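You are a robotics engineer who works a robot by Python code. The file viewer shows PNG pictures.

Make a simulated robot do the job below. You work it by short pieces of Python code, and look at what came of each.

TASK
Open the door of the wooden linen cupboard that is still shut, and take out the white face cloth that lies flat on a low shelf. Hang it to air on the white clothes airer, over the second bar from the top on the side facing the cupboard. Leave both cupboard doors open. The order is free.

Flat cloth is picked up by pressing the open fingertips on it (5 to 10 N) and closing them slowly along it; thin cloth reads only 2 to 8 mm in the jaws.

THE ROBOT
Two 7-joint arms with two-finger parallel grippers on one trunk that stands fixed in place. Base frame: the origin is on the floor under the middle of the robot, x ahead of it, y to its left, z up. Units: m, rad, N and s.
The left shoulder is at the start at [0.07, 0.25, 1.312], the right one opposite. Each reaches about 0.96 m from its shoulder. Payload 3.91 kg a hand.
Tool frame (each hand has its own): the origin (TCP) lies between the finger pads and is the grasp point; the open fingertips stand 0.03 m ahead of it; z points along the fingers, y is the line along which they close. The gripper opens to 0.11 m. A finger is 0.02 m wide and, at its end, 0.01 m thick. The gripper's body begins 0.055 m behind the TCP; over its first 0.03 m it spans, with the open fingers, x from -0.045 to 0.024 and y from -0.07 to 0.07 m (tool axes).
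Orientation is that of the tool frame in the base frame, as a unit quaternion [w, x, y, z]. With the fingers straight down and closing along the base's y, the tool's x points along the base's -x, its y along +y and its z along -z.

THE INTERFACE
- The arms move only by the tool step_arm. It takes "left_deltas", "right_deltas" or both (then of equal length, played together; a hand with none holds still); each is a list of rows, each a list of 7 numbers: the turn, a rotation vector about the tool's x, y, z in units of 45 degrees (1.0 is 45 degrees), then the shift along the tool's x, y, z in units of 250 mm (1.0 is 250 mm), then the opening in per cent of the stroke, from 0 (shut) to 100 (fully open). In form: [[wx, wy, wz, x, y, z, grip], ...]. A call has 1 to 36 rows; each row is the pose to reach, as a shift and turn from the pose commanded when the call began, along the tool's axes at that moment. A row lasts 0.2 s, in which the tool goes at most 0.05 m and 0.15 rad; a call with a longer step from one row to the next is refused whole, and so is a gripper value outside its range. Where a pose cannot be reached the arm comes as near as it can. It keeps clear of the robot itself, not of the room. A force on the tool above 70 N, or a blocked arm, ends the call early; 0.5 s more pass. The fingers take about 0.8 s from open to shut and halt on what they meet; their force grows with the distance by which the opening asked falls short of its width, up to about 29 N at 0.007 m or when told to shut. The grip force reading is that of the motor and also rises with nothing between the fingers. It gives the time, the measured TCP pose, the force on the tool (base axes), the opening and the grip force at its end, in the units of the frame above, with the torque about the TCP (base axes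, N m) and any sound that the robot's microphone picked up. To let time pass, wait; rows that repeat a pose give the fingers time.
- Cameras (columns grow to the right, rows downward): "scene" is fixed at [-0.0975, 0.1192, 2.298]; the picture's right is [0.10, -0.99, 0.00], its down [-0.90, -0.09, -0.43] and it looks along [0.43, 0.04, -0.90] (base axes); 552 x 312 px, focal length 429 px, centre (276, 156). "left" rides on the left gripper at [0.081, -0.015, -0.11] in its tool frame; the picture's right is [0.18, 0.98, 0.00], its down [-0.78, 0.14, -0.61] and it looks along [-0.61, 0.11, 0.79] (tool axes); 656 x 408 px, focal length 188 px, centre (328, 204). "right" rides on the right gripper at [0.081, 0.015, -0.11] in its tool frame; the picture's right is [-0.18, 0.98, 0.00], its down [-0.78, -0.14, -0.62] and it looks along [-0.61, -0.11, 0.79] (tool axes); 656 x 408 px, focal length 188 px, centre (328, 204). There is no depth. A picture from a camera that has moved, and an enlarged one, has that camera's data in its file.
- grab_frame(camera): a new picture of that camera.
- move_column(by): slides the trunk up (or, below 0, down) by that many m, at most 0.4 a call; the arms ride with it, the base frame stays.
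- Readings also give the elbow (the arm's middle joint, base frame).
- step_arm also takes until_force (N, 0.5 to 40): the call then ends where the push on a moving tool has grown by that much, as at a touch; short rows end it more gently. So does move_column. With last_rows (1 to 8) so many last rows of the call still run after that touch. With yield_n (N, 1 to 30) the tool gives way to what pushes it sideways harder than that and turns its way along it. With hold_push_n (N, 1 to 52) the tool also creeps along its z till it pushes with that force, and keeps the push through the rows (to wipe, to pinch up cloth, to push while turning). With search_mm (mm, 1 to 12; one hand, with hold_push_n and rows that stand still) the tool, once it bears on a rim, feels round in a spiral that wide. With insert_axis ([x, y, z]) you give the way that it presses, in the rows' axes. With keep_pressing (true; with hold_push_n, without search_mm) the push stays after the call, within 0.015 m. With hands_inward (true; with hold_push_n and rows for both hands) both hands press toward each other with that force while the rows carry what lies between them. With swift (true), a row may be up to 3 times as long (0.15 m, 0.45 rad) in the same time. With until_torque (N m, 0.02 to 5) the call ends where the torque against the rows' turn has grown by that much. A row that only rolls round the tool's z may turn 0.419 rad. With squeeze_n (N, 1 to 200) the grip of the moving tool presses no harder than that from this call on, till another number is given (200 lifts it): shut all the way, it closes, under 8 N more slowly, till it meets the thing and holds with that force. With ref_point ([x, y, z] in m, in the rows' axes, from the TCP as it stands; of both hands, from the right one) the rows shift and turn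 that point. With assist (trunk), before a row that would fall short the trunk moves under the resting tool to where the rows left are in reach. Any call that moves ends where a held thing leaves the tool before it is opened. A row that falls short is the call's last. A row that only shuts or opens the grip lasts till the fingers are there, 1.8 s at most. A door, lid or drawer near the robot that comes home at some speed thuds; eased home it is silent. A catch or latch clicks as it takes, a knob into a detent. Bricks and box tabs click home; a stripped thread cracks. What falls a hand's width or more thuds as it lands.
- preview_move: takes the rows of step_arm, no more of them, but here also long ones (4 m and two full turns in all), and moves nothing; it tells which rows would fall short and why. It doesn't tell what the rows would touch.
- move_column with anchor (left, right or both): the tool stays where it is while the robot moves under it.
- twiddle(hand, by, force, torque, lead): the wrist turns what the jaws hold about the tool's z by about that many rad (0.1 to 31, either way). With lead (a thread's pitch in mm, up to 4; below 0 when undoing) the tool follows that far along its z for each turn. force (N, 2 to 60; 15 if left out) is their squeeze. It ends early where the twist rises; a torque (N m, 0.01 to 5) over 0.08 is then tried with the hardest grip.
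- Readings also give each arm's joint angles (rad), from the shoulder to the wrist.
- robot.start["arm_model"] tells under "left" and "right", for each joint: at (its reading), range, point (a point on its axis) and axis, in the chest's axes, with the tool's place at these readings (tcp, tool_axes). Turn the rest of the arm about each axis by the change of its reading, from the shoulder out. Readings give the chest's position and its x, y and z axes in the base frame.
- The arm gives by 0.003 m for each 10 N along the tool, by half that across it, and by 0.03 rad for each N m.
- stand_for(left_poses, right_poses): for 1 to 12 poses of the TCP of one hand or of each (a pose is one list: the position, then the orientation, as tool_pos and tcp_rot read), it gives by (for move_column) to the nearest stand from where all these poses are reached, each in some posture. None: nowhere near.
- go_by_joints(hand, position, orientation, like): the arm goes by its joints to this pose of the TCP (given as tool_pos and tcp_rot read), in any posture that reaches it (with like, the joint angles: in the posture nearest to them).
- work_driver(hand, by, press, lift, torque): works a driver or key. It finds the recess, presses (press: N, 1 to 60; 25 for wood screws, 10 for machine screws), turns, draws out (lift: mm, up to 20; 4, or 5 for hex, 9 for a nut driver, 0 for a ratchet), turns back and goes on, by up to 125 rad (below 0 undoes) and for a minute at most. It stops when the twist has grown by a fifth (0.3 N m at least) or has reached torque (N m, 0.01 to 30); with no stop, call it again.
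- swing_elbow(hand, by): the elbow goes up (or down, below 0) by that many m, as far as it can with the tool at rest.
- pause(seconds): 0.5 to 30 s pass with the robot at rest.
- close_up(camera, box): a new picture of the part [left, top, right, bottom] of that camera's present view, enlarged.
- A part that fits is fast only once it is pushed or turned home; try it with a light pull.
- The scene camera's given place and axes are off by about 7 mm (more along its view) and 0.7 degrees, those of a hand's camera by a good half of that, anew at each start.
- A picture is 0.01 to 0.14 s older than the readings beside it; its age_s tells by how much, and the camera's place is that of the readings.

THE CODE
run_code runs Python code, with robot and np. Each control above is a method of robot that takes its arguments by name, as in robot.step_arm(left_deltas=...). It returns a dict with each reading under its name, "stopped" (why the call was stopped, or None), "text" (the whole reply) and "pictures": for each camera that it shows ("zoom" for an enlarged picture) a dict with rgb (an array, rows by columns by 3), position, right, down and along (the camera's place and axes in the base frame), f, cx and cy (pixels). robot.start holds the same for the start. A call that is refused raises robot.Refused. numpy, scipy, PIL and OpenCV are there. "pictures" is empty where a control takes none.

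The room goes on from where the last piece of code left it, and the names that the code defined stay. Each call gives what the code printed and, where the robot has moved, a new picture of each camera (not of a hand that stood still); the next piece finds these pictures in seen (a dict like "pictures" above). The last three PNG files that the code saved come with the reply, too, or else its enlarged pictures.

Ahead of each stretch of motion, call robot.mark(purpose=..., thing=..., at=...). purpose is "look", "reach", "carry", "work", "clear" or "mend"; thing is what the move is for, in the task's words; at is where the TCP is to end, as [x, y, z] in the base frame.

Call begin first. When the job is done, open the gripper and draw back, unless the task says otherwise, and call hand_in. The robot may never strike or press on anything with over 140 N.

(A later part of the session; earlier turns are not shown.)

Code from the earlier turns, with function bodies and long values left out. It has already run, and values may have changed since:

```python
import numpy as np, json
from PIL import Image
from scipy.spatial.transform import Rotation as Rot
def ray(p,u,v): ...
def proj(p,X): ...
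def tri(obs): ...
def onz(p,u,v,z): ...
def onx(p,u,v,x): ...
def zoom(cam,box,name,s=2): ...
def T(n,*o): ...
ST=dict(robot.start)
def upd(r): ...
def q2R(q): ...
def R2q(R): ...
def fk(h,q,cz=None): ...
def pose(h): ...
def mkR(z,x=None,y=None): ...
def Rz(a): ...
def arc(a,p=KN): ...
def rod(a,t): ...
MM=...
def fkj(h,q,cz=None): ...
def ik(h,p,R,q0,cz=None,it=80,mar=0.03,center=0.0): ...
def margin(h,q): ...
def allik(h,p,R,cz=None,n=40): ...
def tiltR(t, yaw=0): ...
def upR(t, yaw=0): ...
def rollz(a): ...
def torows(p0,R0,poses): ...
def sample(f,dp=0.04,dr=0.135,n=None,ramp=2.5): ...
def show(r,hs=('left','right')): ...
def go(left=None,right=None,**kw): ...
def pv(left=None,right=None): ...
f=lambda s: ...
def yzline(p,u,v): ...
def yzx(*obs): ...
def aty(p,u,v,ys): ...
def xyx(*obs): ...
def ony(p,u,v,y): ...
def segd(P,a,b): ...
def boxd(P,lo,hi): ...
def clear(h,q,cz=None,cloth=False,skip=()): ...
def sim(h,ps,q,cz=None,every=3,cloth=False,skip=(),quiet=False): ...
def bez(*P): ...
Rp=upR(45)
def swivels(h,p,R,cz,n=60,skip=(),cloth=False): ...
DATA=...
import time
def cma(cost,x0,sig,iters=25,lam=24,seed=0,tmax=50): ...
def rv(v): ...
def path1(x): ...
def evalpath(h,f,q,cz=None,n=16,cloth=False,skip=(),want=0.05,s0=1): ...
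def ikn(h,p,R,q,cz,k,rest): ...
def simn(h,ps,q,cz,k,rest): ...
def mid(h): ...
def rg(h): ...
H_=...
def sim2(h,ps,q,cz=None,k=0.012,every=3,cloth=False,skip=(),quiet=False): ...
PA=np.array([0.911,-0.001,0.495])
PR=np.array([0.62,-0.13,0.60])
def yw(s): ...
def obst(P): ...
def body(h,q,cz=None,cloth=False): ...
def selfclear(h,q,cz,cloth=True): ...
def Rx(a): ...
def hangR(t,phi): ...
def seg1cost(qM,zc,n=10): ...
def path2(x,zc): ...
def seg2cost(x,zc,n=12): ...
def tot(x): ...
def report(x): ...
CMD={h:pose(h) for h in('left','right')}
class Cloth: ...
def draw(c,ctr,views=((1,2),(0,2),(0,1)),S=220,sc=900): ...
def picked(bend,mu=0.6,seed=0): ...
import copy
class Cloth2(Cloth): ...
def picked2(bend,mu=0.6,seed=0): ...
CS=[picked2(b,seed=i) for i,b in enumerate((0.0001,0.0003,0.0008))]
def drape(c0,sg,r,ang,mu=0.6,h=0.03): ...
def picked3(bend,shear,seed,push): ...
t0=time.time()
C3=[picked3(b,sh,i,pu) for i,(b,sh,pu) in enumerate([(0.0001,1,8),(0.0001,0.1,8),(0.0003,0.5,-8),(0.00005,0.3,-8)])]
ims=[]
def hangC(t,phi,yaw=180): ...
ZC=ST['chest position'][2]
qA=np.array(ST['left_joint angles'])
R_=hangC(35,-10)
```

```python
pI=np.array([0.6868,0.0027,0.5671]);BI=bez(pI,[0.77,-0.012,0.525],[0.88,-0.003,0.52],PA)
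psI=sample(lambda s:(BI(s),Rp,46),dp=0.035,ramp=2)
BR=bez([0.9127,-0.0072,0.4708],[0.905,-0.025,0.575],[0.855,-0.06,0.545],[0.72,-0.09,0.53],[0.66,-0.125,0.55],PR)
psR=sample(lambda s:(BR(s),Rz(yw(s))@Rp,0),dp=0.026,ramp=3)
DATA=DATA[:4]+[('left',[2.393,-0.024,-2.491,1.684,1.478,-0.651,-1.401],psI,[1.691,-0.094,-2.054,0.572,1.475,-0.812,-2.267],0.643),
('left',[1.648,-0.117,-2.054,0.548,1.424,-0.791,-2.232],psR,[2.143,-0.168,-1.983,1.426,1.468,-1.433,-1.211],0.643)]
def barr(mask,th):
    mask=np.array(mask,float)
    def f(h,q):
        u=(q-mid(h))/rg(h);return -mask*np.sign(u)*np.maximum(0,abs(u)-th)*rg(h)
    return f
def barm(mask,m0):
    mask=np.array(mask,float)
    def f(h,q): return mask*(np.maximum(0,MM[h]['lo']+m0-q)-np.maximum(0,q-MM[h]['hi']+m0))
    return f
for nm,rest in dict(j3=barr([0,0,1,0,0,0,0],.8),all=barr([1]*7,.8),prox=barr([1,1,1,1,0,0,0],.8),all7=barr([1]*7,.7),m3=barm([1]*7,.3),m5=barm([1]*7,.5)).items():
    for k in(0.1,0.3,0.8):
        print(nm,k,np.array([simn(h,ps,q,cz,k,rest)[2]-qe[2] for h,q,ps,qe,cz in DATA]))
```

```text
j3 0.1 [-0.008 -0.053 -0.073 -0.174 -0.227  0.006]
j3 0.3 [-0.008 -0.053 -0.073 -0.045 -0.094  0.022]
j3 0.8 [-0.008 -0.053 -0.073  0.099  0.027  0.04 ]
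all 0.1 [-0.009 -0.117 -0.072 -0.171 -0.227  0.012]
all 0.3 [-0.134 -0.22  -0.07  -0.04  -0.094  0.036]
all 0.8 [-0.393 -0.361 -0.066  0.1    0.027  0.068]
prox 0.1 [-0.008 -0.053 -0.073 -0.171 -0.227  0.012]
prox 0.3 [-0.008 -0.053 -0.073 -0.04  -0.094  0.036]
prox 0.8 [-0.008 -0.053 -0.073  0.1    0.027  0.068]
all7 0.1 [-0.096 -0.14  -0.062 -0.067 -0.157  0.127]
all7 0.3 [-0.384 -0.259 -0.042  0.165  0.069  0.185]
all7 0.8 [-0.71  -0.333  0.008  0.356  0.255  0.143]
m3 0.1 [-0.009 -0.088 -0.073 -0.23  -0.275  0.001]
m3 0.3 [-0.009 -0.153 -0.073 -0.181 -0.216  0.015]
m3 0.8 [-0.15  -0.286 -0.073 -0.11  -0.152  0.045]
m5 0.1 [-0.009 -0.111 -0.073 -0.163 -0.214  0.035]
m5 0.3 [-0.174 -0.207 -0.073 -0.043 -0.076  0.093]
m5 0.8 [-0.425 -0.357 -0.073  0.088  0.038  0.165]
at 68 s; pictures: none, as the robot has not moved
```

```python
R00=upR(0)
def ori(a): return Rot.from_euler('ZXY',[a[0],a[1],-a[2]],degrees=True).as_matrix()@R00   # yaw, side lean, forward tilt
def deco(R):
    e=Rot.from_matrix(R@R00.T).as_euler('ZXY',degrees=True);return np.array([e[0],e[1],-e[2]])
print(np.abs(ori([22,0,45])-upR(45,22)).max(),deco(hangC(35,-20)),deco(pose('left')[1]))
PB=np.array([0.29,0.70,1.26]);OB=np.array([178,0,25.])
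def path3(x):
    pM,RM,_,_=fkj('left',x[:7],ZC)
    B=bez(pM,x[7:10],x[10:13],x[13:16],PB);O=bez(deco(RM),x[16:19],x[19:22],x[22:25],OB)
    return lambda s:(B(s),ori(O(s)),0)
def oripen(R):
    a=deco(R);return 0.02*max(0,20-a[2])+0.02*max(0,abs(a[1])-25)+0.02*max(0,a[2]-60)
def seg2c(x,n=14):
    f=path3(x);q=x[:7];pen=0;pp,Rq,_=f(0)
    for s in np.linspace(0,1,n+1)[1:]:
        p,R,g=f(s);qn,e,pts=ik('left',p,R,q,ZC,it=6,mar=0.02)
        pen+=np.linalg.norm(qn-q)*0.2+np.linalg.norm(p-pp)*1.5+Rot.from_matrix(R@Rq.T).magnitude()*0.3;q=qn;pp,Rq=p,R
        pen+=e*50+40*max(0,0.05-clear('left',q,ZC,True)[0])+40*max(0,0.04-selfclear('left',q,ZC))+3*np.maximum(0,0.12-margin('left',q)).sum()+oripen(R)+2*max(0,-2.0-q[2])
    return pen
def tot(x):
    t,R,pts,J=fkj('left',x[:7],ZC)
    return seg1cost(x[:7],ZC,n=6)+seg2c(x)+10*max(0,pts[3][0]-0.25)+oripen(R)
x0=np.r_[2.65,0.45,-1.75,2.28,2.2,-1.2,-0.5, 0.22,0.25,1.6, 0.25,0.6,1.62, 0.36,0.85,1.45, 50,-15,20, 60,-20,35, 110,0,20]
print(tot(x0))
b=cma(tot,x0,[.1,.15,.15,.06,.2,.15,.3]+[.04]*9+[20,10,10]*3,iters=300,lam=36,tmax=240);print(b);X3=b[1]
def report3(x):
    qM=x[:7];print(seg1cost(qM,ZC),seg2c(x))
    for s in np.linspace(0,1,6):
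        q=qA+(qM-qA)*s;t,R,pts,J=fkj('left',q,ZC);print(np.round(q,2),t,deco(R).round(),pts[3],clear('left',q,ZC,True),round(selfclear('left',q,ZC),3))
    q=qM
    for i,(p,R,g) in enumerate(sample(path3(x))):
        q,e,pts=ik('left',p,R,q,ZC,mar=0.01)
        if i%2==0:print(i,np.round(q,2),p,deco(R).round(),pts[3],round(e,3),clear('left',q,ZC,True),round(selfclear('left',q,ZC),3))
    return q
qB=report3(X3)
```

```text
1.1102230246251565e-16 [180.  20.  35.] [21.884 -0.135 44.639]
52.419771433848844
(np.float64(4.702195500673871), array([  2.716,   0.227,  -1.734,   1.882,   2.026,  -1.135,  -1.218,   0.26 ,   0.163,   1.674,   0.165,   0.622,   1.682,   0.462,   0.862,   1.354, -28.581, -12.673,   7.997,  72.644,
       -50.886,  32.97 ,  56.065,  -5.999,  13.92 ]))
0.32064482896926055 4.38155067170461
[ 2.15 -0.17 -1.99  1.43  1.47 -1.43 -1.2 ] [ 0.618 -0.13   1.4  ] [22. -0. 45.] [0.402 0.16  1.651] (0.109, 'cloth', 'shelf') 0.195
[ 2.26 -0.09 -1.94  1.52  1.58 -1.37 -1.21] [ 0.591 -0.124  1.451] [20. -5. 41.] [0.38  0.191 1.691] (0.103, 'elbow', 'ldoor') 0.18
[ 2.37 -0.01 -1.89  1.61  1.69 -1.31 -1.21] [ 0.553 -0.118  1.501] [ 18. -10.  38.] [0.351 0.222 1.728] (0.081, 'elbow', 'ldoor') 0.164
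[ 2.49  0.07 -1.83  1.7   1.8  -1.25 -1.21] [ 0.507 -0.113  1.547] [ 15. -15.  35.] [0.316 0.253 1.759] (0.069, 'elbow', 'ldoor') 0.15
[ 2.6   0.15 -1.78  1.79  1.92 -1.19 -1.22] [ 0.453 -0.106  1.587] [ 12. -19.  34.] [0.277 0.285 1.784] (0.075, 'elbow', 'ldoor') 0.115
[ 2.72  0.23 -1.73  1.88  2.03 -1.14 -1.22] [ 0.393 -0.098  1.62 ] [  8. -23.  33.] [0.235 0.316 1.802] (0.099, 'elbow', 'ldoor') 0.072
0 [ 2.71  0.25 -1.72  1.89  2.04 -1.14 -1.24] [ 0.39  -0.091  1.621] [  7. -23.  32.] [0.236 0.325 1.8  ] 0.0 (0.095, 'elbow', 'ldoor') 0.074
2 [ 2.68  0.42 -1.66  1.98  2.14 -1.2  -1.4 ] [ 0.364 -0.036  1.631] [  2. -22.  28.] [0.235 0.392 1.778] 0.0 (0.089, 'elbow', 'ldoor') 0.077
4 [ 2.69  0.63 -1.6   2.07  2.24 -1.29 -1.52] [0.336 0.036 1.639] [  1. -22.  25.] [0.217 0.463 1.746] 0.0 (0.117, 'fore', 'ldoor') 0.061
6 [ 2.71  0.83 -1.58  2.14  2.32 -1.4  -1.57] [0.314 0.11  1.644] [  3. -22.  23.] [0.188 0.526 1.705] 0.0 (0.135, 'fore', 'ldoor') 0.056
8 [ 2.75  1.03 -1.58  2.19  2.36 -1.53 -1.6 ] [0.296 0.186 1.643] [  7. -23.  22.] [0.153 0.578 1.652] 0.0 (0.101, 'cam', 'ldoor') 0.093
10 [ 2.8   1.22 -1.58  2.2   2.35 -1.68 -1.61] [0.284 0.262 1.637] [ 14. -24.  21.] [0.122 0.615 1.591] 0.0 (0.065, 'cam', 'ldoor') 0.114
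12 [ 2.83  1.4  -1.59  2.2   2.29 -1.84 -1.63] [0.277 0.339 1.626] [ 21. -25.  21.] [0.097 0.636 1.529] 0.0 (0.056, 'cloth', 'ldoor') 0.104
14 [ 2.84  1.55 -1.6   2.17  2.16 -2.   -1.67] [0.276 0.414 1.608] [ 30. -26.  21.] [0.078 0.645 1.471] 0.0 (0.054, 'cloth', 'ldoor') 0.107
16 [ 1.84  1.75 -0.72  2.13  2.01 -1.97 -1.82] [0.28  0.488 1.584] [ 40. -26.  21.] [0.01  0.642 1.444] 0.0 (0.059, 'upper', 'tubes') 0.146
18 [ 1.8   1.88 -0.84  2.08  1.83 -1.88 -1.91] [0.29  0.558 1.553] [ 51. -25.  22.] [-0.04   0.631  1.433] 0.0 (0.054, 'cloth', 'cloths') 0.185
20 [ 1.74  1.96 -0.97  2.03  1.65 -1.79 -1.91] [0.303 0.623 1.513] [ 63. -22.  22.] [-0.066  0.623  1.433] 0.0 (0.061, 'cloth', 'cloths') 0.209
22 [ 1.66  1.97 -1.09  1.97  1.46 -1.71 -1.8 ] [0.32  0.68  1.465] [ 77. -19.  21.] [-0.069  0.622  1.442] 0.0 (0.074, 'upper', 'tubes') 0.23
24 [ 1.58  1.93 -1.19  1.9   1.33 -1.69 -1.6 ] [0.333 0.719 1.418] [ 91. -15.  21.] [-0.054  0.627  1.451] 0.0 (0.075, 'upper', 'tubes') 0.242
26 [ 1.52  1.87 -1.26  1.83  1.25 -1.72 -1.37] [0.34  0.739 1.376] [106. -11.  21.] [-0.03   0.634  1.456] 0.0 (0.072, 'upper', 'tubes') 0.245
28 [ 1.48  1.81 -1.31  1.76  1.23 -1.78 -1.13] [0.341 0.746 1.341] [120.  -7.  22.] [-0.008  0.639  1.458] 0.0 (0.069, 'upper', 'tubes') 0.236
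30 [ 1.45  1.77 -1.36  1.71  1.26 -1.84 -0.89] [0.335 0.742 1.312] [135.  -5.  22.] [0.008 0.641 1.457] 0.0 (0.067, 'upper', 'tubes') 0.213
32 [ 1.43  1.76 -1.41  1.68  1.33 -1.9  -0.64] [0.324 0.732 1.29 ] [150.  -2.  23.] [0.016 0.643 1.456] 0.0 (0.065, 'upper', 'tubes') 0.194
34 [ 1.42  1.76 -1.45  1.67  1.43 -1.93 -0.38] [0.308 0.717 1.272] [165.  -1.  24.] [0.014 0.642 1.456] 0.0 (0.066, 'upper', 'tubes') 0.181
36 [ 1.42  1.78 -1.48  1.68  1.53 -1.94 -0.17] [0.292 0.702 1.261] [177.  -0.  25.] [0.006 0.641 1.457] 0.0 (0.066, 'cloth', 'bar2') 0.176
at 68 s; pictures: none, as the robot has not moved
```

```python
PB=np.array([0.295,0.70,1.18]);OB=np.array([178,4,27.])
def oripen(R):
    a=deco(R);return 0.012*max(0,30-a[2])+0.02*max(0,abs(a[1])-25)+0.02*max(0,a[2]-60)
def seg2c(x,n=14):
    f=path3(x);q=x[:7];pen=0;pp,Rq,_=f(0)
    for s in np.linspace(0,1,n+1)[1:]:
        p,R,g=f(s);qn,e,pts=ik('left',p,R,q,ZC,it=6,mar=0.02)
        pen+=np.linalg.norm(qn-q)*0.2+np.linalg.norm(p-pp)*1.5+Rot.from_matrix(R@Rq.T).magnitude()*0.25;q=qn;pp,Rq=p,R
        pen+=e*50+40*max(0,0.06-clear('left',q,ZC,True)[0])+40*max(0,0.05-selfclear('left',q,ZC))+4*np.maximum(0,0.2-margin('left',q)).sum()+oripen(R)+2*max(0,-2.0-q[2])
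    return pen
x0=X3.copy();x0[16:25]=[0,-15,35,30,-35,50,70,-10,25]
b=cma(tot,x0,[.05,.1,.1,.06,.15,.1,.2]+[.03]*9+[15,10,10]*3,iters=300,lam=36,tmax=240,seed=3);print(b);X4=b[1]
qB=report3(X4)
```

```text
(np.float64(5.962517937113137), array([  2.691,   0.201,  -1.693,   1.795,   1.934,  -1.273,  -1.249,   0.287,   0.129,   1.637,   0.121,   0.653,   1.779,   0.37 ,   0.801,   1.337, -29.812, -26.163,   9.112,   5.816,
       -19.798,  64.065,  75.618,  -3.608,  21.445]))
0.2833164547444418 5.679201482368695
[ 2.15 -0.17 -1.99  1.43  1.47 -1.43 -1.2 ] [ 0.618 -0.13   1.4  ] [22. -0. 45.] [0.402 0.16  1.651] (0.109, 'cloth', 'shelf') 0.195
[ 2.26 -0.09 -1.93  1.5   1.56 -1.4  -1.21] [ 0.595 -0.123  1.457] [21. -4. 42.] [0.38  0.189 1.69 ] (0.105, 'elbow', 'ldoor') 0.18
[ 2.36 -0.02 -1.87  1.58  1.66 -1.37 -1.22] [ 0.562 -0.117  1.513] [19. -9. 40.] [0.353 0.218 1.725] (0.084, 'elbow', 'ldoor') 0.165
[ 2.47  0.05 -1.81  1.65  1.75 -1.34 -1.23] [ 0.52  -0.111  1.565] [ 16. -13.  39.] [0.321 0.247 1.756] (0.072, 'elbow', 'ldoor') 0.151
[ 2.58  0.13 -1.75  1.72  1.84 -1.3  -1.24] [ 0.471 -0.104  1.612] [ 13. -17.  39.] [0.284 0.276 1.781] (0.075, 'elbow', 'ldoor') 0.12
[ 2.69  0.2  -1.69  1.79  1.93 -1.27 -1.25] [ 0.414 -0.096  1.651] [  8. -20.  39.] [0.243 0.306 1.8  ] (0.094, 'elbow', 'ldoor') 0.079
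0 [ 2.68  0.23 -1.68  1.81  1.94 -1.27 -1.27] [ 0.411 -0.089  1.651] [  7. -21.  38.] [0.245 0.316 1.797] 0.0 (0.089, 'elbow', 'ldoor') 0.08
2 [ 2.64  0.43 -1.61  1.95  2.03 -1.26 -1.41] [ 0.382 -0.033  1.651] [  1. -22.  33.] [0.248 0.393 1.771] 0.0 (0.076, 'elbow', 'ldoor') 0.082
4 [ 2.63  0.65 -1.53  2.07  2.14 -1.31 -1.55] [0.35  0.039 1.653] [ -4. -22.  31.] [0.231 0.471 1.733] 0.0 (0.106, 'fore', 'ldoor') 0.063
6 [ 2.64  0.86 -1.48  2.14  2.23 -1.4  -1.66] [0.323 0.114 1.656] [ -6. -22.  30.] [0.201 0.534 1.689] 0.0 (0.129, 'fore', 'ldoor') 0.06
8 [ 2.67  1.06 -1.45  2.19  2.29 -1.53 -1.75] [0.3   0.189 1.656] [ -5. -22.  31.] [0.163 0.584 1.637] 0.0 (0.106, 'cam', 'ldoor') 0.089
10 [ 2.71  1.25 -1.43  2.21  2.3  -1.68 -1.83] [0.281 0.266 1.652] [ -2. -21.  32.] [0.127 0.618 1.579] 0.0 (0.078, 'cam', 'ldoor') 0.114
12 [ 2.75  1.42 -1.42  2.2   2.26 -1.85 -1.9 ] [0.266 0.343 1.642] [  4. -20.  33.] [0.098 0.638 1.521] 0.0 (0.064, 'cloth', 'ldoor') 0.097
14 [ 2.96  1.57 -1.61  2.19  2.13 -2.   -1.99] [0.257 0.42  1.624] [ 11. -19.  35.] [0.074 0.646 1.466] 0.005 (0.068, 'cloth', 'ldoor') 0.096
16 [ 2.96  1.72 -1.67  2.2   1.87 -2.   -2.09] [0.254 0.494 1.597] [ 22. -17.  36.] [0.064 0.644 1.405] 0.051 (0.034, 'upper', 'tubes') 0.131
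18 [ 2.06  1.9  -0.94  2.17  1.72 -1.98 -2.23] [0.257 0.563 1.56 ] [ 35. -14.  36.] [-0.039  0.629  1.402] 0.0 (0.043, 'upper', 'tubes') 0.17
20 [ 1.99  2.   -1.07  2.17  1.48 -1.9  -2.19] [0.265 0.621 1.513] [ 50. -12.  35.] [-0.074  0.616  1.393] 0.0 (0.051, 'upper', 'tubes') 0.194
22 [ 1.9   2.03 -1.21  2.16  1.29 -1.84 -2.02] [0.275 0.663 1.466] [65. -9. 34.] [-0.087  0.612  1.399] 0.0 (0.059, 'upper', 'tubes') 0.205
24 [ 1.83  2.01 -1.33  2.11  1.15 -1.84 -1.79] [0.285 0.692 1.418] [81. -7. 32.] [-0.08   0.616  1.411] 0.0 (0.062, 'upper', 'tubes') 0.213
26 [ 1.77  1.96 -1.45  2.04  1.08 -1.86 -1.53] [0.295 0.711 1.373] [96. -5. 31.] [-0.061  0.624  1.421] 0.0 (0.06, 'upper', 'tubes') 0.22
28 [ 1.74  1.89 -1.56  1.94  1.08 -1.89 -1.27] [0.302 0.722 1.329] [111.  -3.  29.] [-0.036  0.632  1.427] 0.0 (0.057, 'upper', 'tubes') 0.225
30 [ 1.72  1.83 -1.66  1.84  1.14 -1.91 -1.01] [0.307 0.726 1.288] [126.  -1.  28.] [-0.012  0.638  1.431] 0.0 (0.054, 'upper', 'tubes') 0.218
32 [ 1.71  1.78 -1.74  1.74  1.23 -1.9  -0.75] [0.308 0.724 1.251] [141.   1.  27.] [0.008 0.641 1.433] 0.0 (0.052, 'upper', 'tubes') 0.2
34 [ 1.69  1.74 -1.82  1.66  1.36 -1.87 -0.51] [0.306 0.717 1.218] [157.   2.  27.] [0.022 0.643 1.434] 0.0 (0.052, 'upper', 'tubes') 0.189
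36 [ 1.68  1.73 -1.88  1.61  1.49 -1.83 -0.27] [0.299 0.706 1.19 ] [172.   4.  27.] [0.027 0.644 1.434] 0.0 (0.051, 'upper', 'tubes') 0.184
38 [ 1.67  1.73 -1.9   1.6   1.54 -1.82 -0.18] [0.295 0.7   1.18 ] [178.   4.  27.] [0.027 0.644 1.434] 0.0 (0.046, 'cloth', 'bar2') 0.184
at 68 s; pictures: none, as the robot has not moved
```

```python
from scipy.interpolate import CubicSpline
def path3(x):
    pM,RM,_,_=fkj('left',x[:7],ZC)
    Wp=np.vstack([np.r_[pM,deco(RM)],np.array(x[7:]).reshape(-1,6),np.r_[PB,OB]])
    cs=CubicSpline(np.linspace(0,1,len(Wp)),Wp,bc_type='natural')
    def f(s):
        w=cs(s);return w[:3],ori(w[3:]),0
    return f
def oripen(R):
    a=deco(R);return 0.012*max(0,26-a[2])+0.02*max(0,abs(a[1])-45)+0.02*max(0,a[2]-55)
def seg2c(x,n=16):
    f=path3(x);q=x[:7];pen=0;pp,Rq,_=f(0)
    for s in np.linspace(0,1,n+1)[1:]:
        p,R,g=f(s);qn,e,pts=ik('left',p,R,q,ZC,it=6,mar=0.02)
        pen+=np.linalg.norm(qn-q)*0.2+np.linalg.norm(p-pp)*1.5+Rot.from_matrix(R@Rq.T).magnitude()*0.2;q=qn;pp,Rq=p,R
        pen+=e*50+40*max(0,(0.06 if s<0.9 else 0.04)-clear('left',q,ZC,True)[0])+40*max(0,0.05-selfclear('left',q,ZC))+5*np.maximum(0,0.22-margin('left',q)).sum()+oripen(R)+2*max(0,-2.0-q[2])
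    return pen
def tot(x):
    t,R,pts,J=fkj('left',x[:7],ZC)
    return seg1cost(x[:7],ZC,n=6)+seg2c(x)+10*max(0,pts[3][0]-0.25)+oripen(R)
x0=np.r_[2.68,0.3,-1.75,1.95,2.1,-1.0,-1.2, 0.31,0.17,1.60,5,-42,30, 0.275,0.42,1.58,15,-45,35, 0.30,0.63,1.50,55,-40,30, 0.33,0.72,1.33,115,-12,25]
print(tot(x0))
b=cma(tot,x0,[.04,.08,.08,.06,.1,.1,.15]+[.015,.02,.02,8,6,6]*4,iters=300,lam=36,tmax=240,seed=3);print(b);X5=b[1]
qB=report3(X5)
```

```text
45.78456723368751
(np.float64(4.837679927083629), array([  2.663,   0.209,  -1.588,   1.734,   1.984,  -1.631,  -0.813,   0.275,   0.13 ,   1.623, -42.076, -45.158,  30.352,   0.267,   0.476,   1.586,  -4.627, -34.29 ,  45.947,   0.229,
         0.668,   1.496,  28.295, -44.12 ,  37.656,   0.312,   0.717,   1.287, 121.748,  -6.027,  24.125]))
0.31678304353800824 4.50878127486162
[ 2.15 -0.17 -1.99  1.43  1.47 -1.43 -1.2 ] [ 0.618 -0.13   1.4  ] [22. -0. 45.] [0.402 0.16  1.651] (0.109, 'cloth', 'shelf') 0.195
[ 2.25 -0.09 -1.91  1.49  1.57 -1.47 -1.13] [ 0.591 -0.116  1.464] [27. -6. 42.] [0.382 0.19  1.688] (0.104, 'elbow', 'ldoor') 0.181
[ 2.35 -0.02 -1.83  1.55  1.68 -1.51 -1.05] [ 0.554 -0.102  1.525] [ 31. -12.  39.] [0.356 0.219 1.723] (0.082, 'elbow', 'ldoor') 0.168
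[ 2.46  0.06 -1.75  1.61  1.78 -1.55 -0.97] [ 0.508 -0.087  1.583] [ 35. -16.  36.] [0.325 0.249 1.752] (0.068, 'elbow', 'ldoor') 0.155
[ 2.56  0.13 -1.67  1.67  1.88 -1.59 -0.89] [ 0.453 -0.069  1.634] [ 38. -21.  33.] [0.29  0.279 1.777] (0.069, 'elbow', 'ldoor') 0.12
[ 2.66  0.21 -1.59  1.73  1.98 -1.63 -0.81] [ 0.392 -0.049  1.677] [ 40. -25.  31.] [0.251 0.309 1.795] (0.086, 'elbow', 'ldoor') 0.076
0 [ 2.66  0.22 -1.58  1.75  1.98 -1.62 -0.82] [ 0.39  -0.047  1.676] [ 39. -25.  31.] [0.252 0.314 1.794] 0.0 (0.083, 'elbow', 'ldoor') 0.075
2 [ 2.62  0.34 -1.51  1.88  1.95 -1.5  -0.91] [ 0.375 -0.035  1.67 ] [ 27. -28.  30.] [0.26  0.359 1.778] 0.0 (0.064, 'elbow', 'ldoor') 0.061
4 [ 2.54  0.48 -1.41  2.01  1.94 -1.37 -1.06] [ 0.357 -0.018  1.663] [ 13. -32.  29.] [0.273 0.412 1.747] 0.0 (0.055, 'elbow', 'ldoor') 0.051
6 [ 2.43  0.61 -1.31  2.11  1.98 -1.25 -1.25] [0.338 0.001 1.655] [ -1. -36.  29.] [0.286 0.459 1.704] 0.0 (0.063, 'elbow', 'ldoor') 0.053
8 [ 2.29  0.74 -1.19  2.18  2.1  -1.16 -1.5 ] [0.318 0.025 1.646] [-16. -40.  28.] [0.297 0.5   1.654] 0.0 (0.062, 'fore', 'ldoor') 0.069
10 [ 2.12  0.86 -1.06  2.22  2.3  -1.13 -1.8 ] [0.296 0.062 1.636] [-31. -43.  28.] [0.297 0.538 1.595] 0.0 (0.059, 'fore', 'ldoor') 0.087
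12 [ 1.94  1.07 -0.9   2.26  2.54 -1.21 -2.11] [0.275 0.132 1.623] [-42. -45.  30.] [0.256 0.589 1.532] 0.0 (0.074, 'fore', 'ldoor') 0.079
14 [ 1.87  1.33 -0.82  2.28  2.62 -1.32 -2.27] [0.268 0.209 1.613] [-40. -43.  34.] [0.169 0.631 1.491] 0.0 (0.065, 'cam', 'ldoor') 0.091
16 [ 1.85  1.6  -0.79  2.26  2.61 -1.41 -2.38] [0.268 0.288 1.605] [-32. -40.  38.] [0.068 0.646 1.459] 0.0 (0.044, 'cam', 'ldoor') 0.097
18 [ 1.85  1.82 -0.81  2.22  2.51 -1.47 -2.48] [0.27  0.366 1.598] [-21. -36.  42.] [-0.016  0.637  1.435] 0.0 (0.057, 'upper', 'tubes') 0.12
20 [ 1.86  1.99 -0.85  2.16  2.38 -1.49 -2.55] [0.269 0.444 1.59 ] [ -9. -34.  45.] [-0.076  0.618  1.416] 0.0 (0.063, 'upper', 'tubes') 0.159
22 [ 1.87  2.11 -0.92  2.07  2.28 -1.49 -2.62] [0.26  0.522 1.578] [  1. -36.  47.] [-0.117  0.598  1.401] 0.0 (0.075, 'upper', 'tubes') 0.199
24 [ 1.88  2.2  -1.02  1.94  2.27 -1.51 -2.7 ] [0.241 0.595 1.558] [  9. -41.  45.] [-0.144  0.58   1.388] 0.0 (0.075, 'cloth', 'cloths') 0.232
26 [ 1.88  2.28 -1.13  1.86  2.2  -1.47 -2.71] [0.227 0.656 1.513] [ 22. -45.  39.] [-0.169  0.561  1.379] 0.0 (0.084, 'cloth', 'cloths') 0.26
28 [ 1.81  2.34 -1.21  1.94  1.99 -1.31 -2.58] [0.236 0.683 1.467] [ 40. -41.  35.] [-0.191  0.545  1.388] 0.0 (0.098, 'cloth', 'cloths') 0.272
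30 [ 1.7   2.36 -1.26  2.04  1.75 -1.17 -2.32] [0.25  0.695 1.43 ] [ 55. -35.  32.] [-0.201  0.541  1.416] 0.0 (0.112, 'cloth', 'cloths') 0.277
32 [ 1.56  2.32 -1.29  2.1   1.49 -1.14 -1.96] [0.264 0.704 1.397] [ 70. -28.  30.] [-0.19   0.551  1.453] 0.0 (0.122, 'cloth', 'cloths') 0.277
34 [ 1.44  2.23 -1.3   2.12  1.29 -1.24 -1.61] [0.279 0.71  1.365] [ 85. -22.  28.] [-0.157  0.575  1.48 ] 0.0 (0.125, 'upper', 'tubes') 0.271
36 [ 1.35  2.1  -1.3   2.07  1.21 -1.41 -1.32] [0.293 0.714 1.335] [ 99. -16.  26.] [-0.11   0.601  1.49 ] 0.0 (0.113, 'upper', 'tubes') 0.265
38 [ 1.29  1.97 -1.31  1.98  1.21 -1.57 -1.1 ] [0.305 0.716 1.305] [113. -10.  25.] [-0.06   0.622  1.487] 0.0 (0.097, 'upper', 'tubes') 0.249
40 [ 1.26  1.85 -1.33  1.86  1.27 -1.7  -0.9 ] [0.315 0.717 1.276] [127.  -4.  24.] [-0.018  0.635  1.478] 0.0 (0.083, 'upper', 'tubes') 0.224
42 [ 1.24  1.77 -1.37  1.74  1.36 -1.76 -0.7 ] [0.32  0.716 1.247] [142.   1.  23.] [0.014 0.642 1.468] 0.0 (0.073, 'upper', 'tubes') 0.206
44 [ 1.22  1.72 -1.42  1.65  1.47 -1.78 -0.49] [0.316 0.712 1.218] [157.   3.  24.] [0.031 0.644 1.462] 0.0 (0.066, 'cloth', 'bar2') 0.195
46 [ 1.2   1.71 -1.48  1.6   1.57 -1.75 -0.27] [0.303 0.704 1.191] [172.   4.  26.] [0.035 0.645 1.461] 0.0 (0.054, 'cloth', 'bar2') 0.19
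48 [ 1.19  1.72 -1.5   1.6   1.61 -1.74 -0.18] [0.295 0.7   1.18 ] [178.   4.  27.] [0.034 0.644 1.461] 0.0 (0.046, 'cloth', 'bar2') 0.19
at 68 s; pictures: none, as the robot has not moved
```

```python
RA=fkj('left',qA,ZC)[1]
def tot(x):
    t,R,pts,J=fkj('left',x[:7],ZC)
    return seg1cost(x[:7],ZC,n=6)+seg2c(x,n=22)+10*max(0,pts[3][0]-0.255)+oripen(R)+0.2*Rot.from_matrix(R@RA.T).magnitude()+1.5*np.linalg.norm(t-pose('left')[0])
qM,e,pts=ik('left',np.array([0.37,-0.03,1.63]),ori([-12,-32,32]),[2.66,0.25,-1.65,1.9,2.1,-1.0,-1.3],ZC);print(qM,e,pts[3])
x0=np.r_[qM, 0.285,0.20,1.61,-28,-42,33, 0.26,0.45,1.585,-8,-38,42, 0.26,0.66,1.49,40,-35,36, 0.31,0.72,1.31,115,-10,26]
print(tot(x0))
b=cma(tot,x0,[.03,.06,.06,.04,.08,.08,.1]+[.01,.012,.012,5,4,4]*4,iters=300,lam=30,tmax=240,seed=4);print(b);X6=b[1]
qB=report3(X6)
```

```text
[ 2.587  0.565 -1.62   2.076  2.076 -0.978 -1.538] 1.1927493656452632e-06 [0.253 0.442 1.741]
36.06433674679676
(np.float64(6.472835912747909), array([  2.649,   0.217,  -1.502,   1.673,   1.935,  -1.201,  -0.951,   0.266,   0.179,   1.637, -38.46 , -44.794,  36.365,   0.274,   0.448,   1.562, -17.352, -32.751,  55.802,   0.298,
         0.635,   1.523,  23.057, -43.786,  41.676,   0.299,   0.713,   1.351,  93.554,  -2.376,  27.438]))
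0.38392815427461874 5.257099730677557
[ 2.15 -0.17 -1.99  1.43  1.47 -1.43 -1.2 ] [ 0.618 -0.13   1.4  ] [22. -0. 45.] [0.402 0.16  1.651] (0.109, 'cloth', 'shelf') 0.195
[ 2.25 -0.09 -1.89  1.48  1.56 -1.38 -1.15] [ 0.594 -0.136  1.469] [ 23. -10.  41.] [0.382 0.19  1.688] (0.103, 'elbow', 'ldoor') 0.182
[ 2.35 -0.01 -1.79  1.53  1.66 -1.34 -1.1 ] [ 0.559 -0.142  1.54 ] [ 23. -19.  36.] [0.357 0.22  1.721] (0.081, 'elbow', 'ldoor') 0.169
[ 2.45  0.06 -1.7   1.58  1.75 -1.29 -1.05] [ 0.511 -0.146  1.61 ] [ 22. -28.  32.] [0.327 0.251 1.751] (0.066, 'elbow', 'ldoor') 0.157
[ 2.55  0.14 -1.6   1.62  1.84 -1.25 -1.  ] [ 0.451 -0.145  1.677] [ 21. -36.  29.] [0.292 0.281 1.775] (0.065, 'elbow', 'ldoor') 0.12
[ 2.65  0.22 -1.5   1.67  1.94 -1.2  -0.95] [ 0.378 -0.139  1.737] [ 19. -44.  26.] [0.255 0.312 1.793] (0.082, 'elbow', 'ldoor') 0.074
0 [ 2.64  0.24 -1.49  1.7   1.94 -1.19 -0.97] [ 0.375 -0.132  1.735] [ 18. -45.  26.] [0.257 0.322 1.79 ] 0.0 (0.076, 'elbow', 'ldoor') 0.075
2 [ 2.55  0.44 -1.41  1.89  1.97 -1.11 -1.12] [ 0.352 -0.078  1.718] [  5. -46.  27.] [0.272 0.397 1.755] 0.0 (0.053, 'elbow', 'ldoor') 0.066
4 [ 2.41  0.67 -1.27  2.07  2.1  -1.06 -1.38] [ 0.323 -0.008  1.696] [-11. -47.  28.] [0.282 0.478 1.691] 0.0 (0.069, 'fore', 'ldoor') 0.063
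6 [ 2.26  0.89 -1.12  2.18  2.29 -1.09 -1.68] [0.296 0.063 1.674] [-25. -47.  31.] [0.27  0.544 1.621] 0.0 (0.082, 'fore', 'ldoor') 0.082
8 [ 2.12  1.11 -0.99  2.25  2.49 -1.16 -1.97] [0.275 0.135 1.651] [-35. -46.  34.] [0.229 0.596 1.555] 0.0 (0.102, 'fore', 'ldoor') 0.082
10 [ 2.01  1.37 -0.91  2.29  2.61 -1.26 -2.23] [0.262 0.209 1.627] [-40. -43.  39.] [0.15  0.634 1.497] 0.0 (0.069, 'cam', 'ldoor') 0.087
12 [ 1.96  1.66 -0.9   2.3   2.63 -1.34 -2.47] [0.258 0.284 1.603] [-38. -39.  45.] [0.046 0.646 1.449] 0.0 (0.06, 'cam', 'ldoor') 0.088
14 [ 1.96  1.92 -0.96  2.29  2.55 -1.36 -2.66] [0.263 0.36  1.581] [-30. -34.  51.] [-0.046  0.628  1.41 ] 0.0 (0.05, 'upper', 'tubes') 0.115
16 [ 1.96  2.09 -1.03  2.24  2.4  -1.33 -2.75] [0.273 0.436 1.564] [-19. -33.  56.] [-0.103  0.602  1.385] 0.0 (0.057, 'cloth', 'ldoor') 0.163
18 [ 1.92  2.15 -1.08  2.13  2.3  -1.32 -2.74] [0.284 0.513 1.555] [ -7. -37.  55.] [-0.127  0.59   1.383] 0.0 (0.063, 'cloth', 'cloths') 0.217
20 [ 1.85  2.16 -1.11  1.98  2.23 -1.31 -2.67] [0.294 0.591 1.544] [  9. -44.  48.] [-0.134  0.588  1.396] 0.0 (0.062, 'cloth', 'cloths') 0.259
22 [ 1.75  2.19 -1.13  1.93  2.06 -1.26 -2.56] [0.299 0.647 1.513] [ 28. -42.  40.] [-0.147  0.582  1.414] 0.0 (0.078, 'cloth', 'cloths') 0.275
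24 [ 1.62  2.22 -1.13  1.99  1.83 -1.21 -2.39] [0.3   0.673 1.479] [ 43. -33.  35.] [-0.158  0.576  1.441] 0.0 (0.094, 'cloth', 'cloths') 0.279
26 [ 1.48  2.22 -1.12  2.04  1.61 -1.21 -2.16] [0.301 0.69  1.445] [ 56. -24.  32.] [-0.156  0.576  1.473] 0.0 (0.111, 'cloth', 'cloths') 0.276
28 [ 1.34  2.18 -1.12  2.06  1.43 -1.3  -1.9 ] [0.3   0.701 1.411] [ 69. -15.  30.] [-0.136  0.585  1.501] 0.0 (0.121, 'cloth', 'cloths') 0.268
30 [ 1.23  2.1  -1.11  2.04  1.32 -1.45 -1.66] [0.299 0.709 1.378] [83. -8. 28.] [-0.103  0.6    1.516] 0.0 (0.123, 'upper', 'tubes') 0.257
32 [ 1.14  2.   -1.12  1.99  1.28 -1.6  -1.43] [0.299 0.714 1.344] [97. -1. 27.] [-0.065  0.616  1.517] 0.0 (0.114, 'upper', 'tubes') 0.249
34 [ 1.09  1.92 -1.14  1.91  1.3  -1.71 -1.21] [0.298 0.716 1.312] [111.   3.  26.] [-0.032  0.628  1.507] 0.0 (0.103, 'upper', 'tubes') 0.242
36 [ 1.06  1.85 -1.18  1.82  1.36 -1.78 -0.98] [0.297 0.715 1.28 ] [126.   5.  26.] [-0.008  0.635  1.496] 0.0 (0.093, 'upper', 'tubes') 0.224
38 [ 1.05  1.8  -1.23  1.75  1.43 -1.79 -0.74] [0.297 0.712 1.249] [141.   6.  26.] [0.01  0.64  1.486] 0.0 (0.075, 'cloth', 'bar2') 0.206
40 [ 1.03  1.76 -1.28  1.68  1.51 -1.77 -0.5 ] [0.296 0.708 1.22 ] [157.   6.  26.] [0.023 0.642 1.479] 0.0 (0.062, 'cloth', 'bar2') 0.195
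42 [ 1.02  1.73 -1.33  1.62  1.6  -1.73 -0.27] [0.295 0.702 1.191] [172.   5.  27.] [0.034 0.644 1.472] 0.0 (0.052, 'cloth', 'bar2') 0.191
44 [ 1.01  1.72 -1.35  1.6   1.64 -1.71 -0.18] [0.295 0.7   1.18 ] [178.   4.  27.] [0.037 0.644 1.47 ] 0.0 (0.046, 'cloth', 'bar2') 0.192
at 68 s; pictures: none, as the robot has not moved
```

```python
WP=np.r_[0.268,0.19,1.625,-36,-44,36, 0.265,0.45,1.57,-14,-35,52, 0.295,0.64,1.51,28,-40,40, 0.30,0.713,1.345,98,-5,28]
cands=[]
for pM in([0.37,-0.05,1.62],[0.37,-0.06,1.66],[0.35,-0.03,1.66]):
  for o in([0,-35,32],[-12,-38,32],[10,-38,30]):
    for j1 in(2.6,2.7,2.8):
        q=np.array([j1,0.3,-1.7,1.9,2.1,-1.1,-1.2])
        for _ in range(6):
            q[0]=j1;q,e,pts=ik('left',np.array(pM),ori(o),q,ZC)
        x=np.r_[q,WP]
        c1=min(clear('left',qA+(q-qA)*s,ZC,True)[0] for s in np.linspace(0,1,12));sc=min(selfclear('left',qA+(q-qA)*s,ZC) for s in np.linspace(0,1,12))
        qq=q;c2=9;mg=9;s2_=9
        for p,R,g in sample(path3(x),dp=0.06,dr=0.2)[:-3]:
            qq,e,pts=ik('left',p,R,qq,ZC,mar=0.01);c2=min(c2,clear('left',qq,ZC,True)[0]);mg=min(mg,margin('left',qq).min());s2_=min(s2_,selfclear('left',qq,ZC))
        cands.append((min(c1,c2),x));print(pM,o,np.round(q,2),c1,round(sc,3),'|',c2,round(mg,2),round(s2_,3))
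```

```text
[0.37, -0.05, 1.62] [0, -35, 32] [ 2.61  0.48 -1.62  2.1   1.92 -1.   -1.18] 0.014 0.074 | 0.023 0.09 0.069
[0.37, -0.05, 1.62] [0, -35, 32] [ 2.7   0.47 -1.71  2.1   1.98 -0.93 -1.22] 0.028 0.074 | 0.012 0.05 0.069
[0.37, -0.05, 1.62] [0, -35, 32] [ 2.78  0.46 -1.8   2.1   2.05 -0.86 -1.26] 0.039 0.069 | -0.0 0.01 0.069
[0.37, -0.05, 1.62] [-12, -38, 32] [ 2.59  0.55 -1.66  2.11  2.03 -0.84 -1.44] 0.004 0.097 | 0.014 0.05 0.085
[0.37, -0.05, 1.62] [-12, -38, 32] [ 2.67  0.54 -1.74  2.11  2.1  -0.77 -1.49] 0.015 0.097 | 0.003 0.01 0.085
[0.37, -0.05, 1.62] [-12, -38, 32] [ 2.74  0.53 -1.83  2.11  2.17 -0.71 -1.55] 0.026 0.093 | -0.01 0.01 0.085
[0.37, -0.05, 1.62] [10, -38, 30] [ 2.62  0.46 -1.61  2.1   1.86 -1.06 -0.97] 0.019 0.064 | 0.028 0.11 0.06
[0.37, -0.05, 1.62] [10, -38, 30] [ 2.71  0.45 -1.7   2.1   1.92 -0.98 -1.  ] 0.033 0.064 | 0.017 0.06 0.06
[0.37, -0.05, 1.62] [10, -38, 30] [ 2.8   0.44 -1.79  2.1   1.99 -0.9  -1.04] 0.044 0.059 | 0.006 0.02 0.06
[0.37, -0.06, 1.66] [0, -35, 32] [ 2.61  0.45 -1.57  1.99  1.98 -1.08 -1.25] 0.019 0.074 | 0.028 0.1 0.069
[0.37, -0.06, 1.66] [0, -35, 32] [ 2.7   0.45 -1.66  1.99  2.05 -1.01 -1.29] 0.032 0.074 | 0.015 0.06 0.069
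[0.37, -0.06, 1.66] [0, -35, 32] [ 2.78  0.44 -1.75  1.99  2.12 -0.94 -1.34] 0.042 0.068 | 0.003 0.02 0.069
[0.37, -0.06, 1.66] [-12, -38, 32] [ 2.59  0.52 -1.6   2.    2.09 -0.92 -1.49] 0.007 0.097 | 0.017 0.07 0.086
[0.37, -0.06, 1.66] [-12, -38, 32] [ 2.67  0.51 -1.69  2.    2.17 -0.86 -1.55] 0.02 0.096 | 0.006 0.02 0.086
[0.37, -0.06, 1.66] [-12, -38, 32] [ 2.74  0.5  -1.77  2.    2.25 -0.8  -1.6 ] 0.029 0.091 | -0.008 0.01 0.086
[0.37, -0.06, 1.66] [10, -38, 30] [ 2.63  0.43 -1.56  1.99  1.93 -1.13 -1.04] 0.024 0.064 | 0.033 0.13 0.06
[0.37, -0.06, 1.66] [10, -38, 30] [ 2.71  0.43 -1.65  1.99  1.99 -1.05 -1.08] 0.037 0.064 | 0.021 0.08 0.06
[0.37, -0.06, 1.66] [10, -38, 30] [ 2.8   0.42 -1.74  1.99  2.06 -0.98 -1.12] 0.048 0.059 | 0.009 0.04 0.059
[0.35, -0.03, 1.66] [0, -35, 32] [ 2.62  0.53 -1.52  2.06  2.   -1.12 -1.24] 0.012 0.054 | 0.03 0.11 0.053
[0.35, -0.03, 1.66] [0, -35, 32] [ 2.7   0.53 -1.62  2.06  2.06 -1.05 -1.28] 0.022 0.054 | 0.016 0.06 0.054
[0.35, -0.03, 1.66] [0, -35, 32] [ 2.79  0.53 -1.71  2.06  2.13 -0.98 -1.33] 0.033 0.054 | 0.005 0.02 0.053
[0.35, -0.03, 1.66] [-12, -38, 32] [ 2.59  0.6  -1.56  2.07  2.11 -0.96 -1.49] 0.001 0.077 | 0.019 0.07 0.076
[0.35, -0.03, 1.66] [-12, -38, 32] [ 2.68  0.6  -1.65  2.07  2.18 -0.9  -1.54] 0.011 0.077 | 0.006 0.03 0.076
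[0.35, -0.03, 1.66] [-12, -38, 32] [ 2.76  0.59 -1.74  2.07  2.25 -0.84 -1.59] 0.022 0.077 | -0.007 0.01 0.076
[0.35, -0.03, 1.66] [10, -38, 30] [ 2.63  0.51 -1.51  2.06  1.95 -1.17 -1.04] 0.016 0.044 | 0.036 0.13 0.043
[0.35, -0.03, 1.66] [10, -38, 30] [ 2.72  0.51 -1.61  2.06  2.01 -1.09 -1.07] 0.026 0.044 | 0.022 0.08 0.043
[0.35, -0.03, 1.66] [10, -38, 30] [ 2.8   0.5  -1.7   2.06  2.07 -1.02 -1.11] 0.038 0.044 | 0.011 0.04 0.043
at 68 s; pictures: none, as the robot has not moved
```

```python
qM=X6[:7];pM,RM,_,_=fkj('left',qM,ZC)
robot.mark(purpose='carry',thing='white face cloth',at=[float(v) for v in pM])
try:
    r=upd(robot.go_by_joints(hand='left',position=[float(v) for v in pM],orientation=R2q(RM),like=[float(v) for v in qM]));show(r,['left']);print(qM)
    CMD['left']=pose('left');print(clear('left',np.array(ST['left_joint angles']),None,True))
except robot.Refused as e:print('refused',e)
```

```text
t 69.4 stopped None
left tool_pos=[0.3805, -0.1401, 1.737] tcp_rot=[0.326, 0.877, 0.233, 0.264] force=[-0.2, -0.1, -0.1] wrist_torque=[0.12, 0.06, 0.05] grip_width=0.0041 finger_force=28.9 joint angles=[2.601, 0.201, -1.433, 1.662, 1.887, -1.269, -0.932] elbow=[0.269, 0.3122, 1.7813]
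chest [0.0044, -0.0028, 1.4424] [-0.878, 0.062]
[]
[ 2.649  0.217 -1.502  1.673  1.935 -1.201 -0.951]
(0.069, 'elbow', 'ldoor')
at 69 s; pictures: scene, left
```

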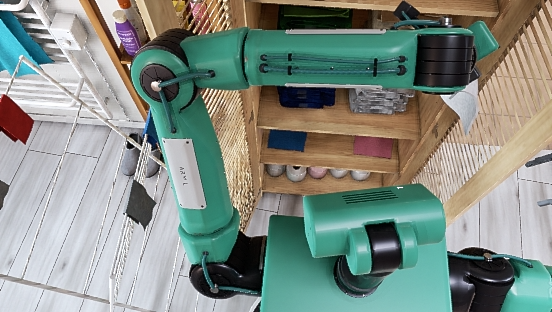

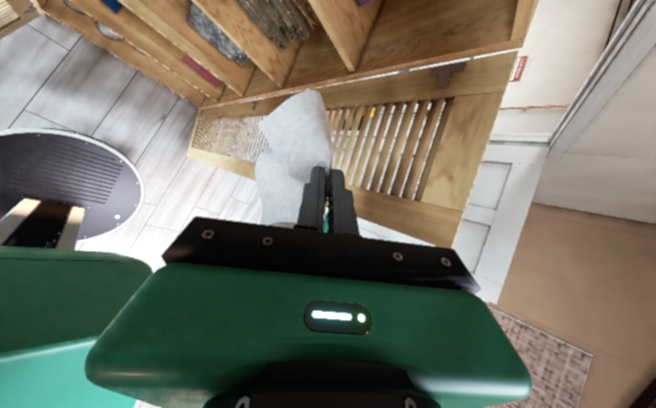

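```python
qM=np.array(ST['left_joint angles']);pM,RM=CMD['left']
qM_,e,_=ik('left',pM,RM,qM,ZC)
def path4(w):
    Wp=np.vstack([np.r_[pM,deco(RM)],np.array(w).reshape(-1,6),np.r_[PB,OB]])
    cs=CubicSpline([0,0.09,0.2,0.4,0.6,0.8,1],Wp,bc_type='natural')
    def f(s):
        v=cs(s);return v[:3],ori(v[3:]),0
    return f
def c4(w,n=26):
    f=path4(w);q=qM_;pen=0;pp,Rq,_=f(0)
    for s in np.linspace(0,1,n+1)[1:]**1.25:
        p,R,g=f(s);qn,e,pts=ik('left',p,R,q,ZC,it=6,mar=0.02)
        pen+=np.linalg.norm(qn-q)*0.2+np.linalg.norm(p-pp)*1.5+Rot.from_matrix(R@Rq.T).magnitude()*0.2;q=qn;pp,Rq=p,R
        pen+=e*50+30*max(0,(0.062 if s<0.9 else 0.04)-clear('left',q,ZC,True)[0])+30*max(0,0.05-selfclear('left',q,ZC))+4*np.maximum(0,0.2-margin('left',q)).sum()+oripen(R)
    return pen
w0=np.r_[0.30,-0.005,1.70,-8,-47,28,X6[7:]]
print(c4(w0))
b=cma(c4,w0,[.012,.015,.012,5,4,4]*5,iters=300,lam=30,tmax=150,seed=5);print(b);W4=b[1]
ps4=sample(path4(W4),dp=0.036,dr=0.125);print(len(ps4))
REST=barr([1,1,1,1,0,0,0],.8);print(sim2('left',ps4,qM_,ZC,k=0,every=2,cloth=True))
print('prox',sim2('left',ps4[:-4],qM_,ZC,k=0.5,quiet=True,cloth=True))
REST=H_['mid'];print('mid',sim2('left',ps4[:-4],qM_,ZC,k=0.006,quiet=True,cloth=True))
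REST=barr([1]*7,.8);print('all',sim2('left',ps4[:-4],qM_,ZC,k=0.1,quiet=True,cloth=True))
t=pv(left=ps4[::2][:35]+[ps4[-1]])
```

```text
7.750296606525121
(np.float64(4.614405151160884), array([  0.362,  -0.002,   1.703,  15.978, -37.397,  28.111,   0.279,   0.115,   1.637, -44.603, -35.175,  32.342,   0.267,   0.487,   1.587, -13.84 , -30.772,  53.625,   0.278,   0.616,
         1.54 ,  16.778, -35.987,  33.794,   0.307,   0.699,   1.338, 102.147,   2.504,  25.572]))
54
0 [ 0.38  -0.133  1.736] [ 2.6   0.21 -1.44  1.67  1.88 -1.27 -0.93] el [0.272 0.313 1.783] 0.0 (0.065, 'elbow', 'ldoor')
2 [ 0.378 -0.078  1.725] [ 2.61  0.32 -1.45  1.78  1.91 -1.34 -0.92] el [0.262 0.355 1.779] 0.0 (0.063, 'elbow', 'ldoor')
4 [ 0.365 -0.011  1.706] [ 2.59  0.49 -1.42  1.93  1.95 -1.37 -1.03] el [0.257 0.42  1.754] 0.0 (0.072, 'elbow', 'ldoor')
6 [0.345 0.027 1.688] [ 2.49  0.65 -1.33  2.04  2.03 -1.31 -1.26] el [0.265 0.473 1.711] 0.0 (0.083, 'fore', 'ldoor')
8 [0.326 0.049 1.673] [ 2.39  0.75 -1.23  2.11  2.13 -1.27 -1.5 ] el [0.274 0.507 1.672] 0.0 (0.079, 'fore', 'ldoor')
10 [0.307 0.072 1.659] [ 2.27  0.84 -1.14  2.16  2.26 -1.24 -1.76] el [0.279 0.533 1.632] 0.0 (0.076, 'fore', 'ldoor')
12 [0.286 0.101 1.642] [ 2.14  0.93 -1.03  2.2   2.41 -1.26 -2.05] el [0.277 0.558 1.589] 0.0 (0.074, 'fore', 'ldoor')
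14 [0.265 0.161 1.622] [ 2.    1.12 -0.91  2.25  2.57 -1.32 -2.34] el [0.236 0.601 1.534] 0.0 (0.09, 'fore', 'ldoor')
16 [0.257 0.23  1.609] [ 1.92  1.38 -0.84  2.28  2.66 -1.38 -2.52] el [0.149 0.638 1.488] 0.0 (0.076, 'cam', 'ldoor')
18 [0.255 0.3   1.6  ] [ 1.88  1.66 -0.83  2.27  2.66 -1.43 -2.67] el [0.047 0.648 1.452] 0.0 (0.061, 'cam', 'ldoor')
20 [0.258 0.37  1.594] [ 1.88  1.88 -0.87  2.22  2.6  -1.45 -2.76] el [-0.035  0.634  1.425] 0.0 (0.055, 'upper', 'tubes')
22 [0.263 0.438 1.589] [ 1.88  2.02 -0.9   2.17  2.47 -1.44 -2.79] el [-0.086  0.615  1.409] 0.0 (0.063, 'upper', 'tubes')
24 [0.269 0.508 1.586] [ 1.85  2.1  -0.93  2.09  2.34 -1.42 -2.78] el [-0.116  0.601  1.404] 0.0 (0.075, 'upper', 'tubes')
26 [0.273 0.578 1.579] [ 1.78  2.11 -0.94  1.93  2.29 -1.48 -2.76] el [-0.12   0.6    1.416] 0.0 (0.082, 'upper', 'tubes')
28 [0.278 0.616 1.54 ] [ 1.68  2.13 -0.98  1.88  2.2  -1.53 -2.7 ] el [-0.127  0.597  1.434] 0.0 (0.068, 'cloth', 'cloths')
30 [0.284 0.634 1.504] [ 1.61  2.18 -1.    1.96  2.01 -1.44 -2.57] el [-0.144  0.587  1.448] 0.0 (0.061, 'cloth', 'cloths')
32 [0.289 0.649 1.472] [ 1.51  2.2  -1.02  2.03  1.82 -1.38 -2.37] el [-0.151  0.581  1.469] 0.0 (0.068, 'cloth', 'cloths')
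34 [0.294 0.663 1.442] [ 1.39  2.19 -1.03  2.08  1.64 -1.37 -2.13] el [-0.145  0.583  1.493] 0.0 (0.083, 'cloth', 'cloths')
36 [0.299 0.675 1.412] [ 1.28  2.15 -1.04  2.1   1.48 -1.42 -1.87] el [-0.123  0.592  1.514] 0.0 (0.094, 'cloth', 'cloths')
38 [0.303 0.685 1.382] [ 1.17  2.08 -1.04  2.07  1.38 -1.53 -1.63] el [-0.091  0.606  1.523] 0.0 (0.106, 'cloth', 'cloths')
40 [0.306 0.695 1.352] [ 1.09  1.99 -1.04  2.01  1.34 -1.65 -1.41] el [-0.055  0.621  1.521] 0.0 (0.114, 'upper', 'tubes')
42 [0.308 0.702 1.322] [ 1.03  1.9  -1.06  1.92  1.34 -1.75 -1.21] el [-0.022  0.632  1.511] 0.0 (0.104, 'upper', 'tubes')
44 [0.308 0.707 1.292] [ 1.    1.83 -1.09  1.83  1.38 -1.82 -1.02] el [0.003 0.639 1.499] 0.0 (0.092, 'cloth', 'bar2')
46 [0.307 0.709 1.262] [ 0.98  1.78 -1.14  1.74  1.45 -1.83 -0.81] el [0.019 0.643 1.489] 0.0 (0.077, 'cloth', 'bar2')
48 [0.304 0.707 1.233] [ 0.97  1.75 -1.19  1.68  1.52 -1.8  -0.59] el [0.029 0.644 1.482] 0.0 (0.064, 'cloth', 'bar2')
50 [0.3   0.704 1.205] [ 0.95  1.74 -1.24  1.63  1.59 -1.75 -0.37] el [0.035 0.645 1.478] 0.0 (0.056, 'cloth', 'bar2')
52 [0.296 0.7   1.183] [ 0.93  1.73 -1.28  1.61  1.64 -1.7  -0.2 ] el [0.038 0.646 1.475] 0.0 (0.047, 'cloth', 'bar2')
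53 [0.295 0.7   1.18 ] [ 0.93  1.73 -1.29  1.6   1.65 -1.69 -0.17] el [0.039 0.646 1.475] 0.0 (0.046, 'cloth', 'bar2')
(array([ 0.928,  1.725, -1.286,  1.603,  1.649, -1.694, -0.174]), (0.046, 'cloth', 'bar2'), np.float64(2.882102650469291e-05))
prox (array([ 0.849,  1.752, -1.128,  1.654,  1.573, -1.758, -0.484]), (0.058, 'upper', 'tubes'), np.float64(2.8678743280874758e-05))
mid (array([ 0.582,  1.784, -0.927,  1.654,  1.628, -1.693, -0.486]), (0.057, 'elbow', 'ldoor'), np.float64(5.063186819714924e-05))
all (array([ 1.048,  1.739, -1.288,  1.654,  1.539, -1.798, -0.485]), (0.057, 'upper', 'tubes'), np.float64(2.8802981789731297e-05))
every row is in reach
at 71 s; pictures: scene
```

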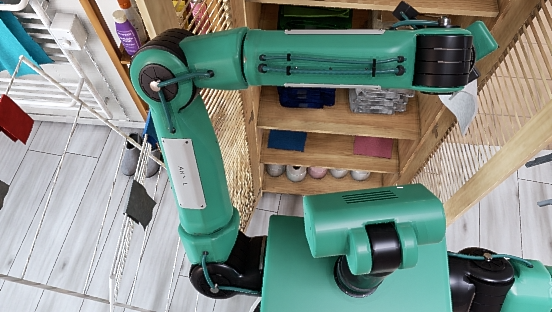

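```python
f4=path4(W4)
ss=np.linspace(0,1,401);sm=ss[np.argmin([abs(f4(s)[0][1]-0.25) for s in ss])];print(sm)
ps=sample(lambda s:f4(sm*s),dp=0.038,dr=0.13);print(len(ps))
qpred=sim2('left',ps,qM_,ZC,k=0,quiet=True,cloth=True)[0]
robot.mark(purpose='carry',thing='white face cloth',at=[float(v) for v in ps[-1][0]])
r=go(left=ps);print(qpred,fkj('left',qpred)[2][3])
ps5=sample(lambda s:f4(sm+(1-sm)*s),dp=0.04,dr=0.135);print(len(ps5))
print(sim2('left',ps5,ST['left_joint angles'],ZC,k=0,every=3,cloth=True))
```

```text
0.275
18
t 76.1 stopped None
left tool_pos=[0.2551, 0.2483, 1.6039] tcp_rot=[0.386, 0.852, -0.296, 0.194] force=[0.7, -0.5, -1.3] wrist_torque=[-0.02, 0.07, 0.05] grip_width=0.0041 finger_force=28.6 joint angles=[1.883, 1.468, -0.805, 2.292, 2.674, -1.391, -2.569] elbow=[0.1199, 0.6459, 1.4745]
chest [0.0016, -0.0006, 1.4428] [-0.878, 0.062]
["left joints allow a turn about the tool's z of: [0.349, -5.585]"]
[ 1.904  1.457 -0.828  2.282  2.665 -1.398 -2.564] [0.119 0.646 1.476]
35
0 [0.255 0.256 1.605] [ 1.88  1.47 -0.81  2.28  2.66 -1.4  -2.57] el [0.113 0.647 1.473] 0.0001 (0.062, 'cam', 'ldoor')
3 [0.257 0.357 1.595] [ 1.86  1.83 -0.84  2.23  2.61 -1.44 -2.75] el [-0.022  0.64   1.431] 0.0 (0.056, 'upper', 'tubes')
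6 [0.266 0.468 1.588] [ 1.85  2.06 -0.9   2.14  2.41 -1.42 -2.79] el [-0.104  0.61   1.407] 0.0 (0.07, 'upper', 'tubes')
9 [0.273 0.583 1.577] [ 1.75  2.1  -0.93  1.91  2.29 -1.48 -2.76] el [-0.122  0.603  1.421] 0.0 (0.085, 'upper', 'tubes')
12 [0.282 0.629 1.514] [ 1.61  2.16 -0.99  1.94  2.07 -1.46 -2.61] el [-0.142  0.591  1.446] 0.0 (0.062, 'cloth', 'cloths')
15 [0.291 0.654 1.462] [ 1.45  2.2  -1.01  2.05  1.77 -1.35 -2.29] el [-0.153  0.583  1.481] 0.0 (0.073, 'cloth', 'cloths')
18 [0.298 0.674 1.414] [ 1.26  2.15 -1.02  2.1   1.5  -1.4  -1.88] el [-0.126  0.593  1.517] 0.0 (0.093, 'cloth', 'cloths')
21 [0.305 0.691 1.366] [ 1.09  2.03 -1.01  2.04  1.36 -1.59 -1.5 ] el [-0.071  0.617  1.528] 0.0 (0.112, 'cloth', 'cloths')
24 [0.308 0.703 1.317] [ 0.99  1.89 -1.03  1.91  1.35 -1.76 -1.17] el [-0.017  0.636  1.511] 0.0 (0.102, 'upper', 'tubes')
27 [0.307 0.708 1.269] [ 0.95  1.79 -1.09  1.76  1.44 -1.83 -0.85] el [0.016 0.644 1.491] 0.0 (0.08, 'cloth', 'bar2')
30 [0.302 0.706 1.222] [ 0.92  1.74 -1.17  1.66  1.55 -1.79 -0.5 ] el [0.031 0.647 1.48 ] 0.0 (0.06, 'cloth', 'bar2')
33 [0.296 0.701 1.183] [ 0.89  1.72 -1.24  1.61  1.65 -1.7  -0.19] el [0.038 0.648 1.475] 0.0 (0.048, 'cloth', 'bar2')
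34 [0.295 0.7   1.18 ] [ 0.89  1.72 -1.25  1.6   1.65 -1.69 -0.17] el [0.038 0.648 1.475] 0.0 (0.046, 'cloth', 'bar2')
(array([ 0.89 ,  1.722, -1.248,  1.604,  1.652, -1.695, -0.168]), (0.046, 'cloth', 'bar2'), np.float64(0.00013477669114559038))
at 76 s; pictures: scene, left
```

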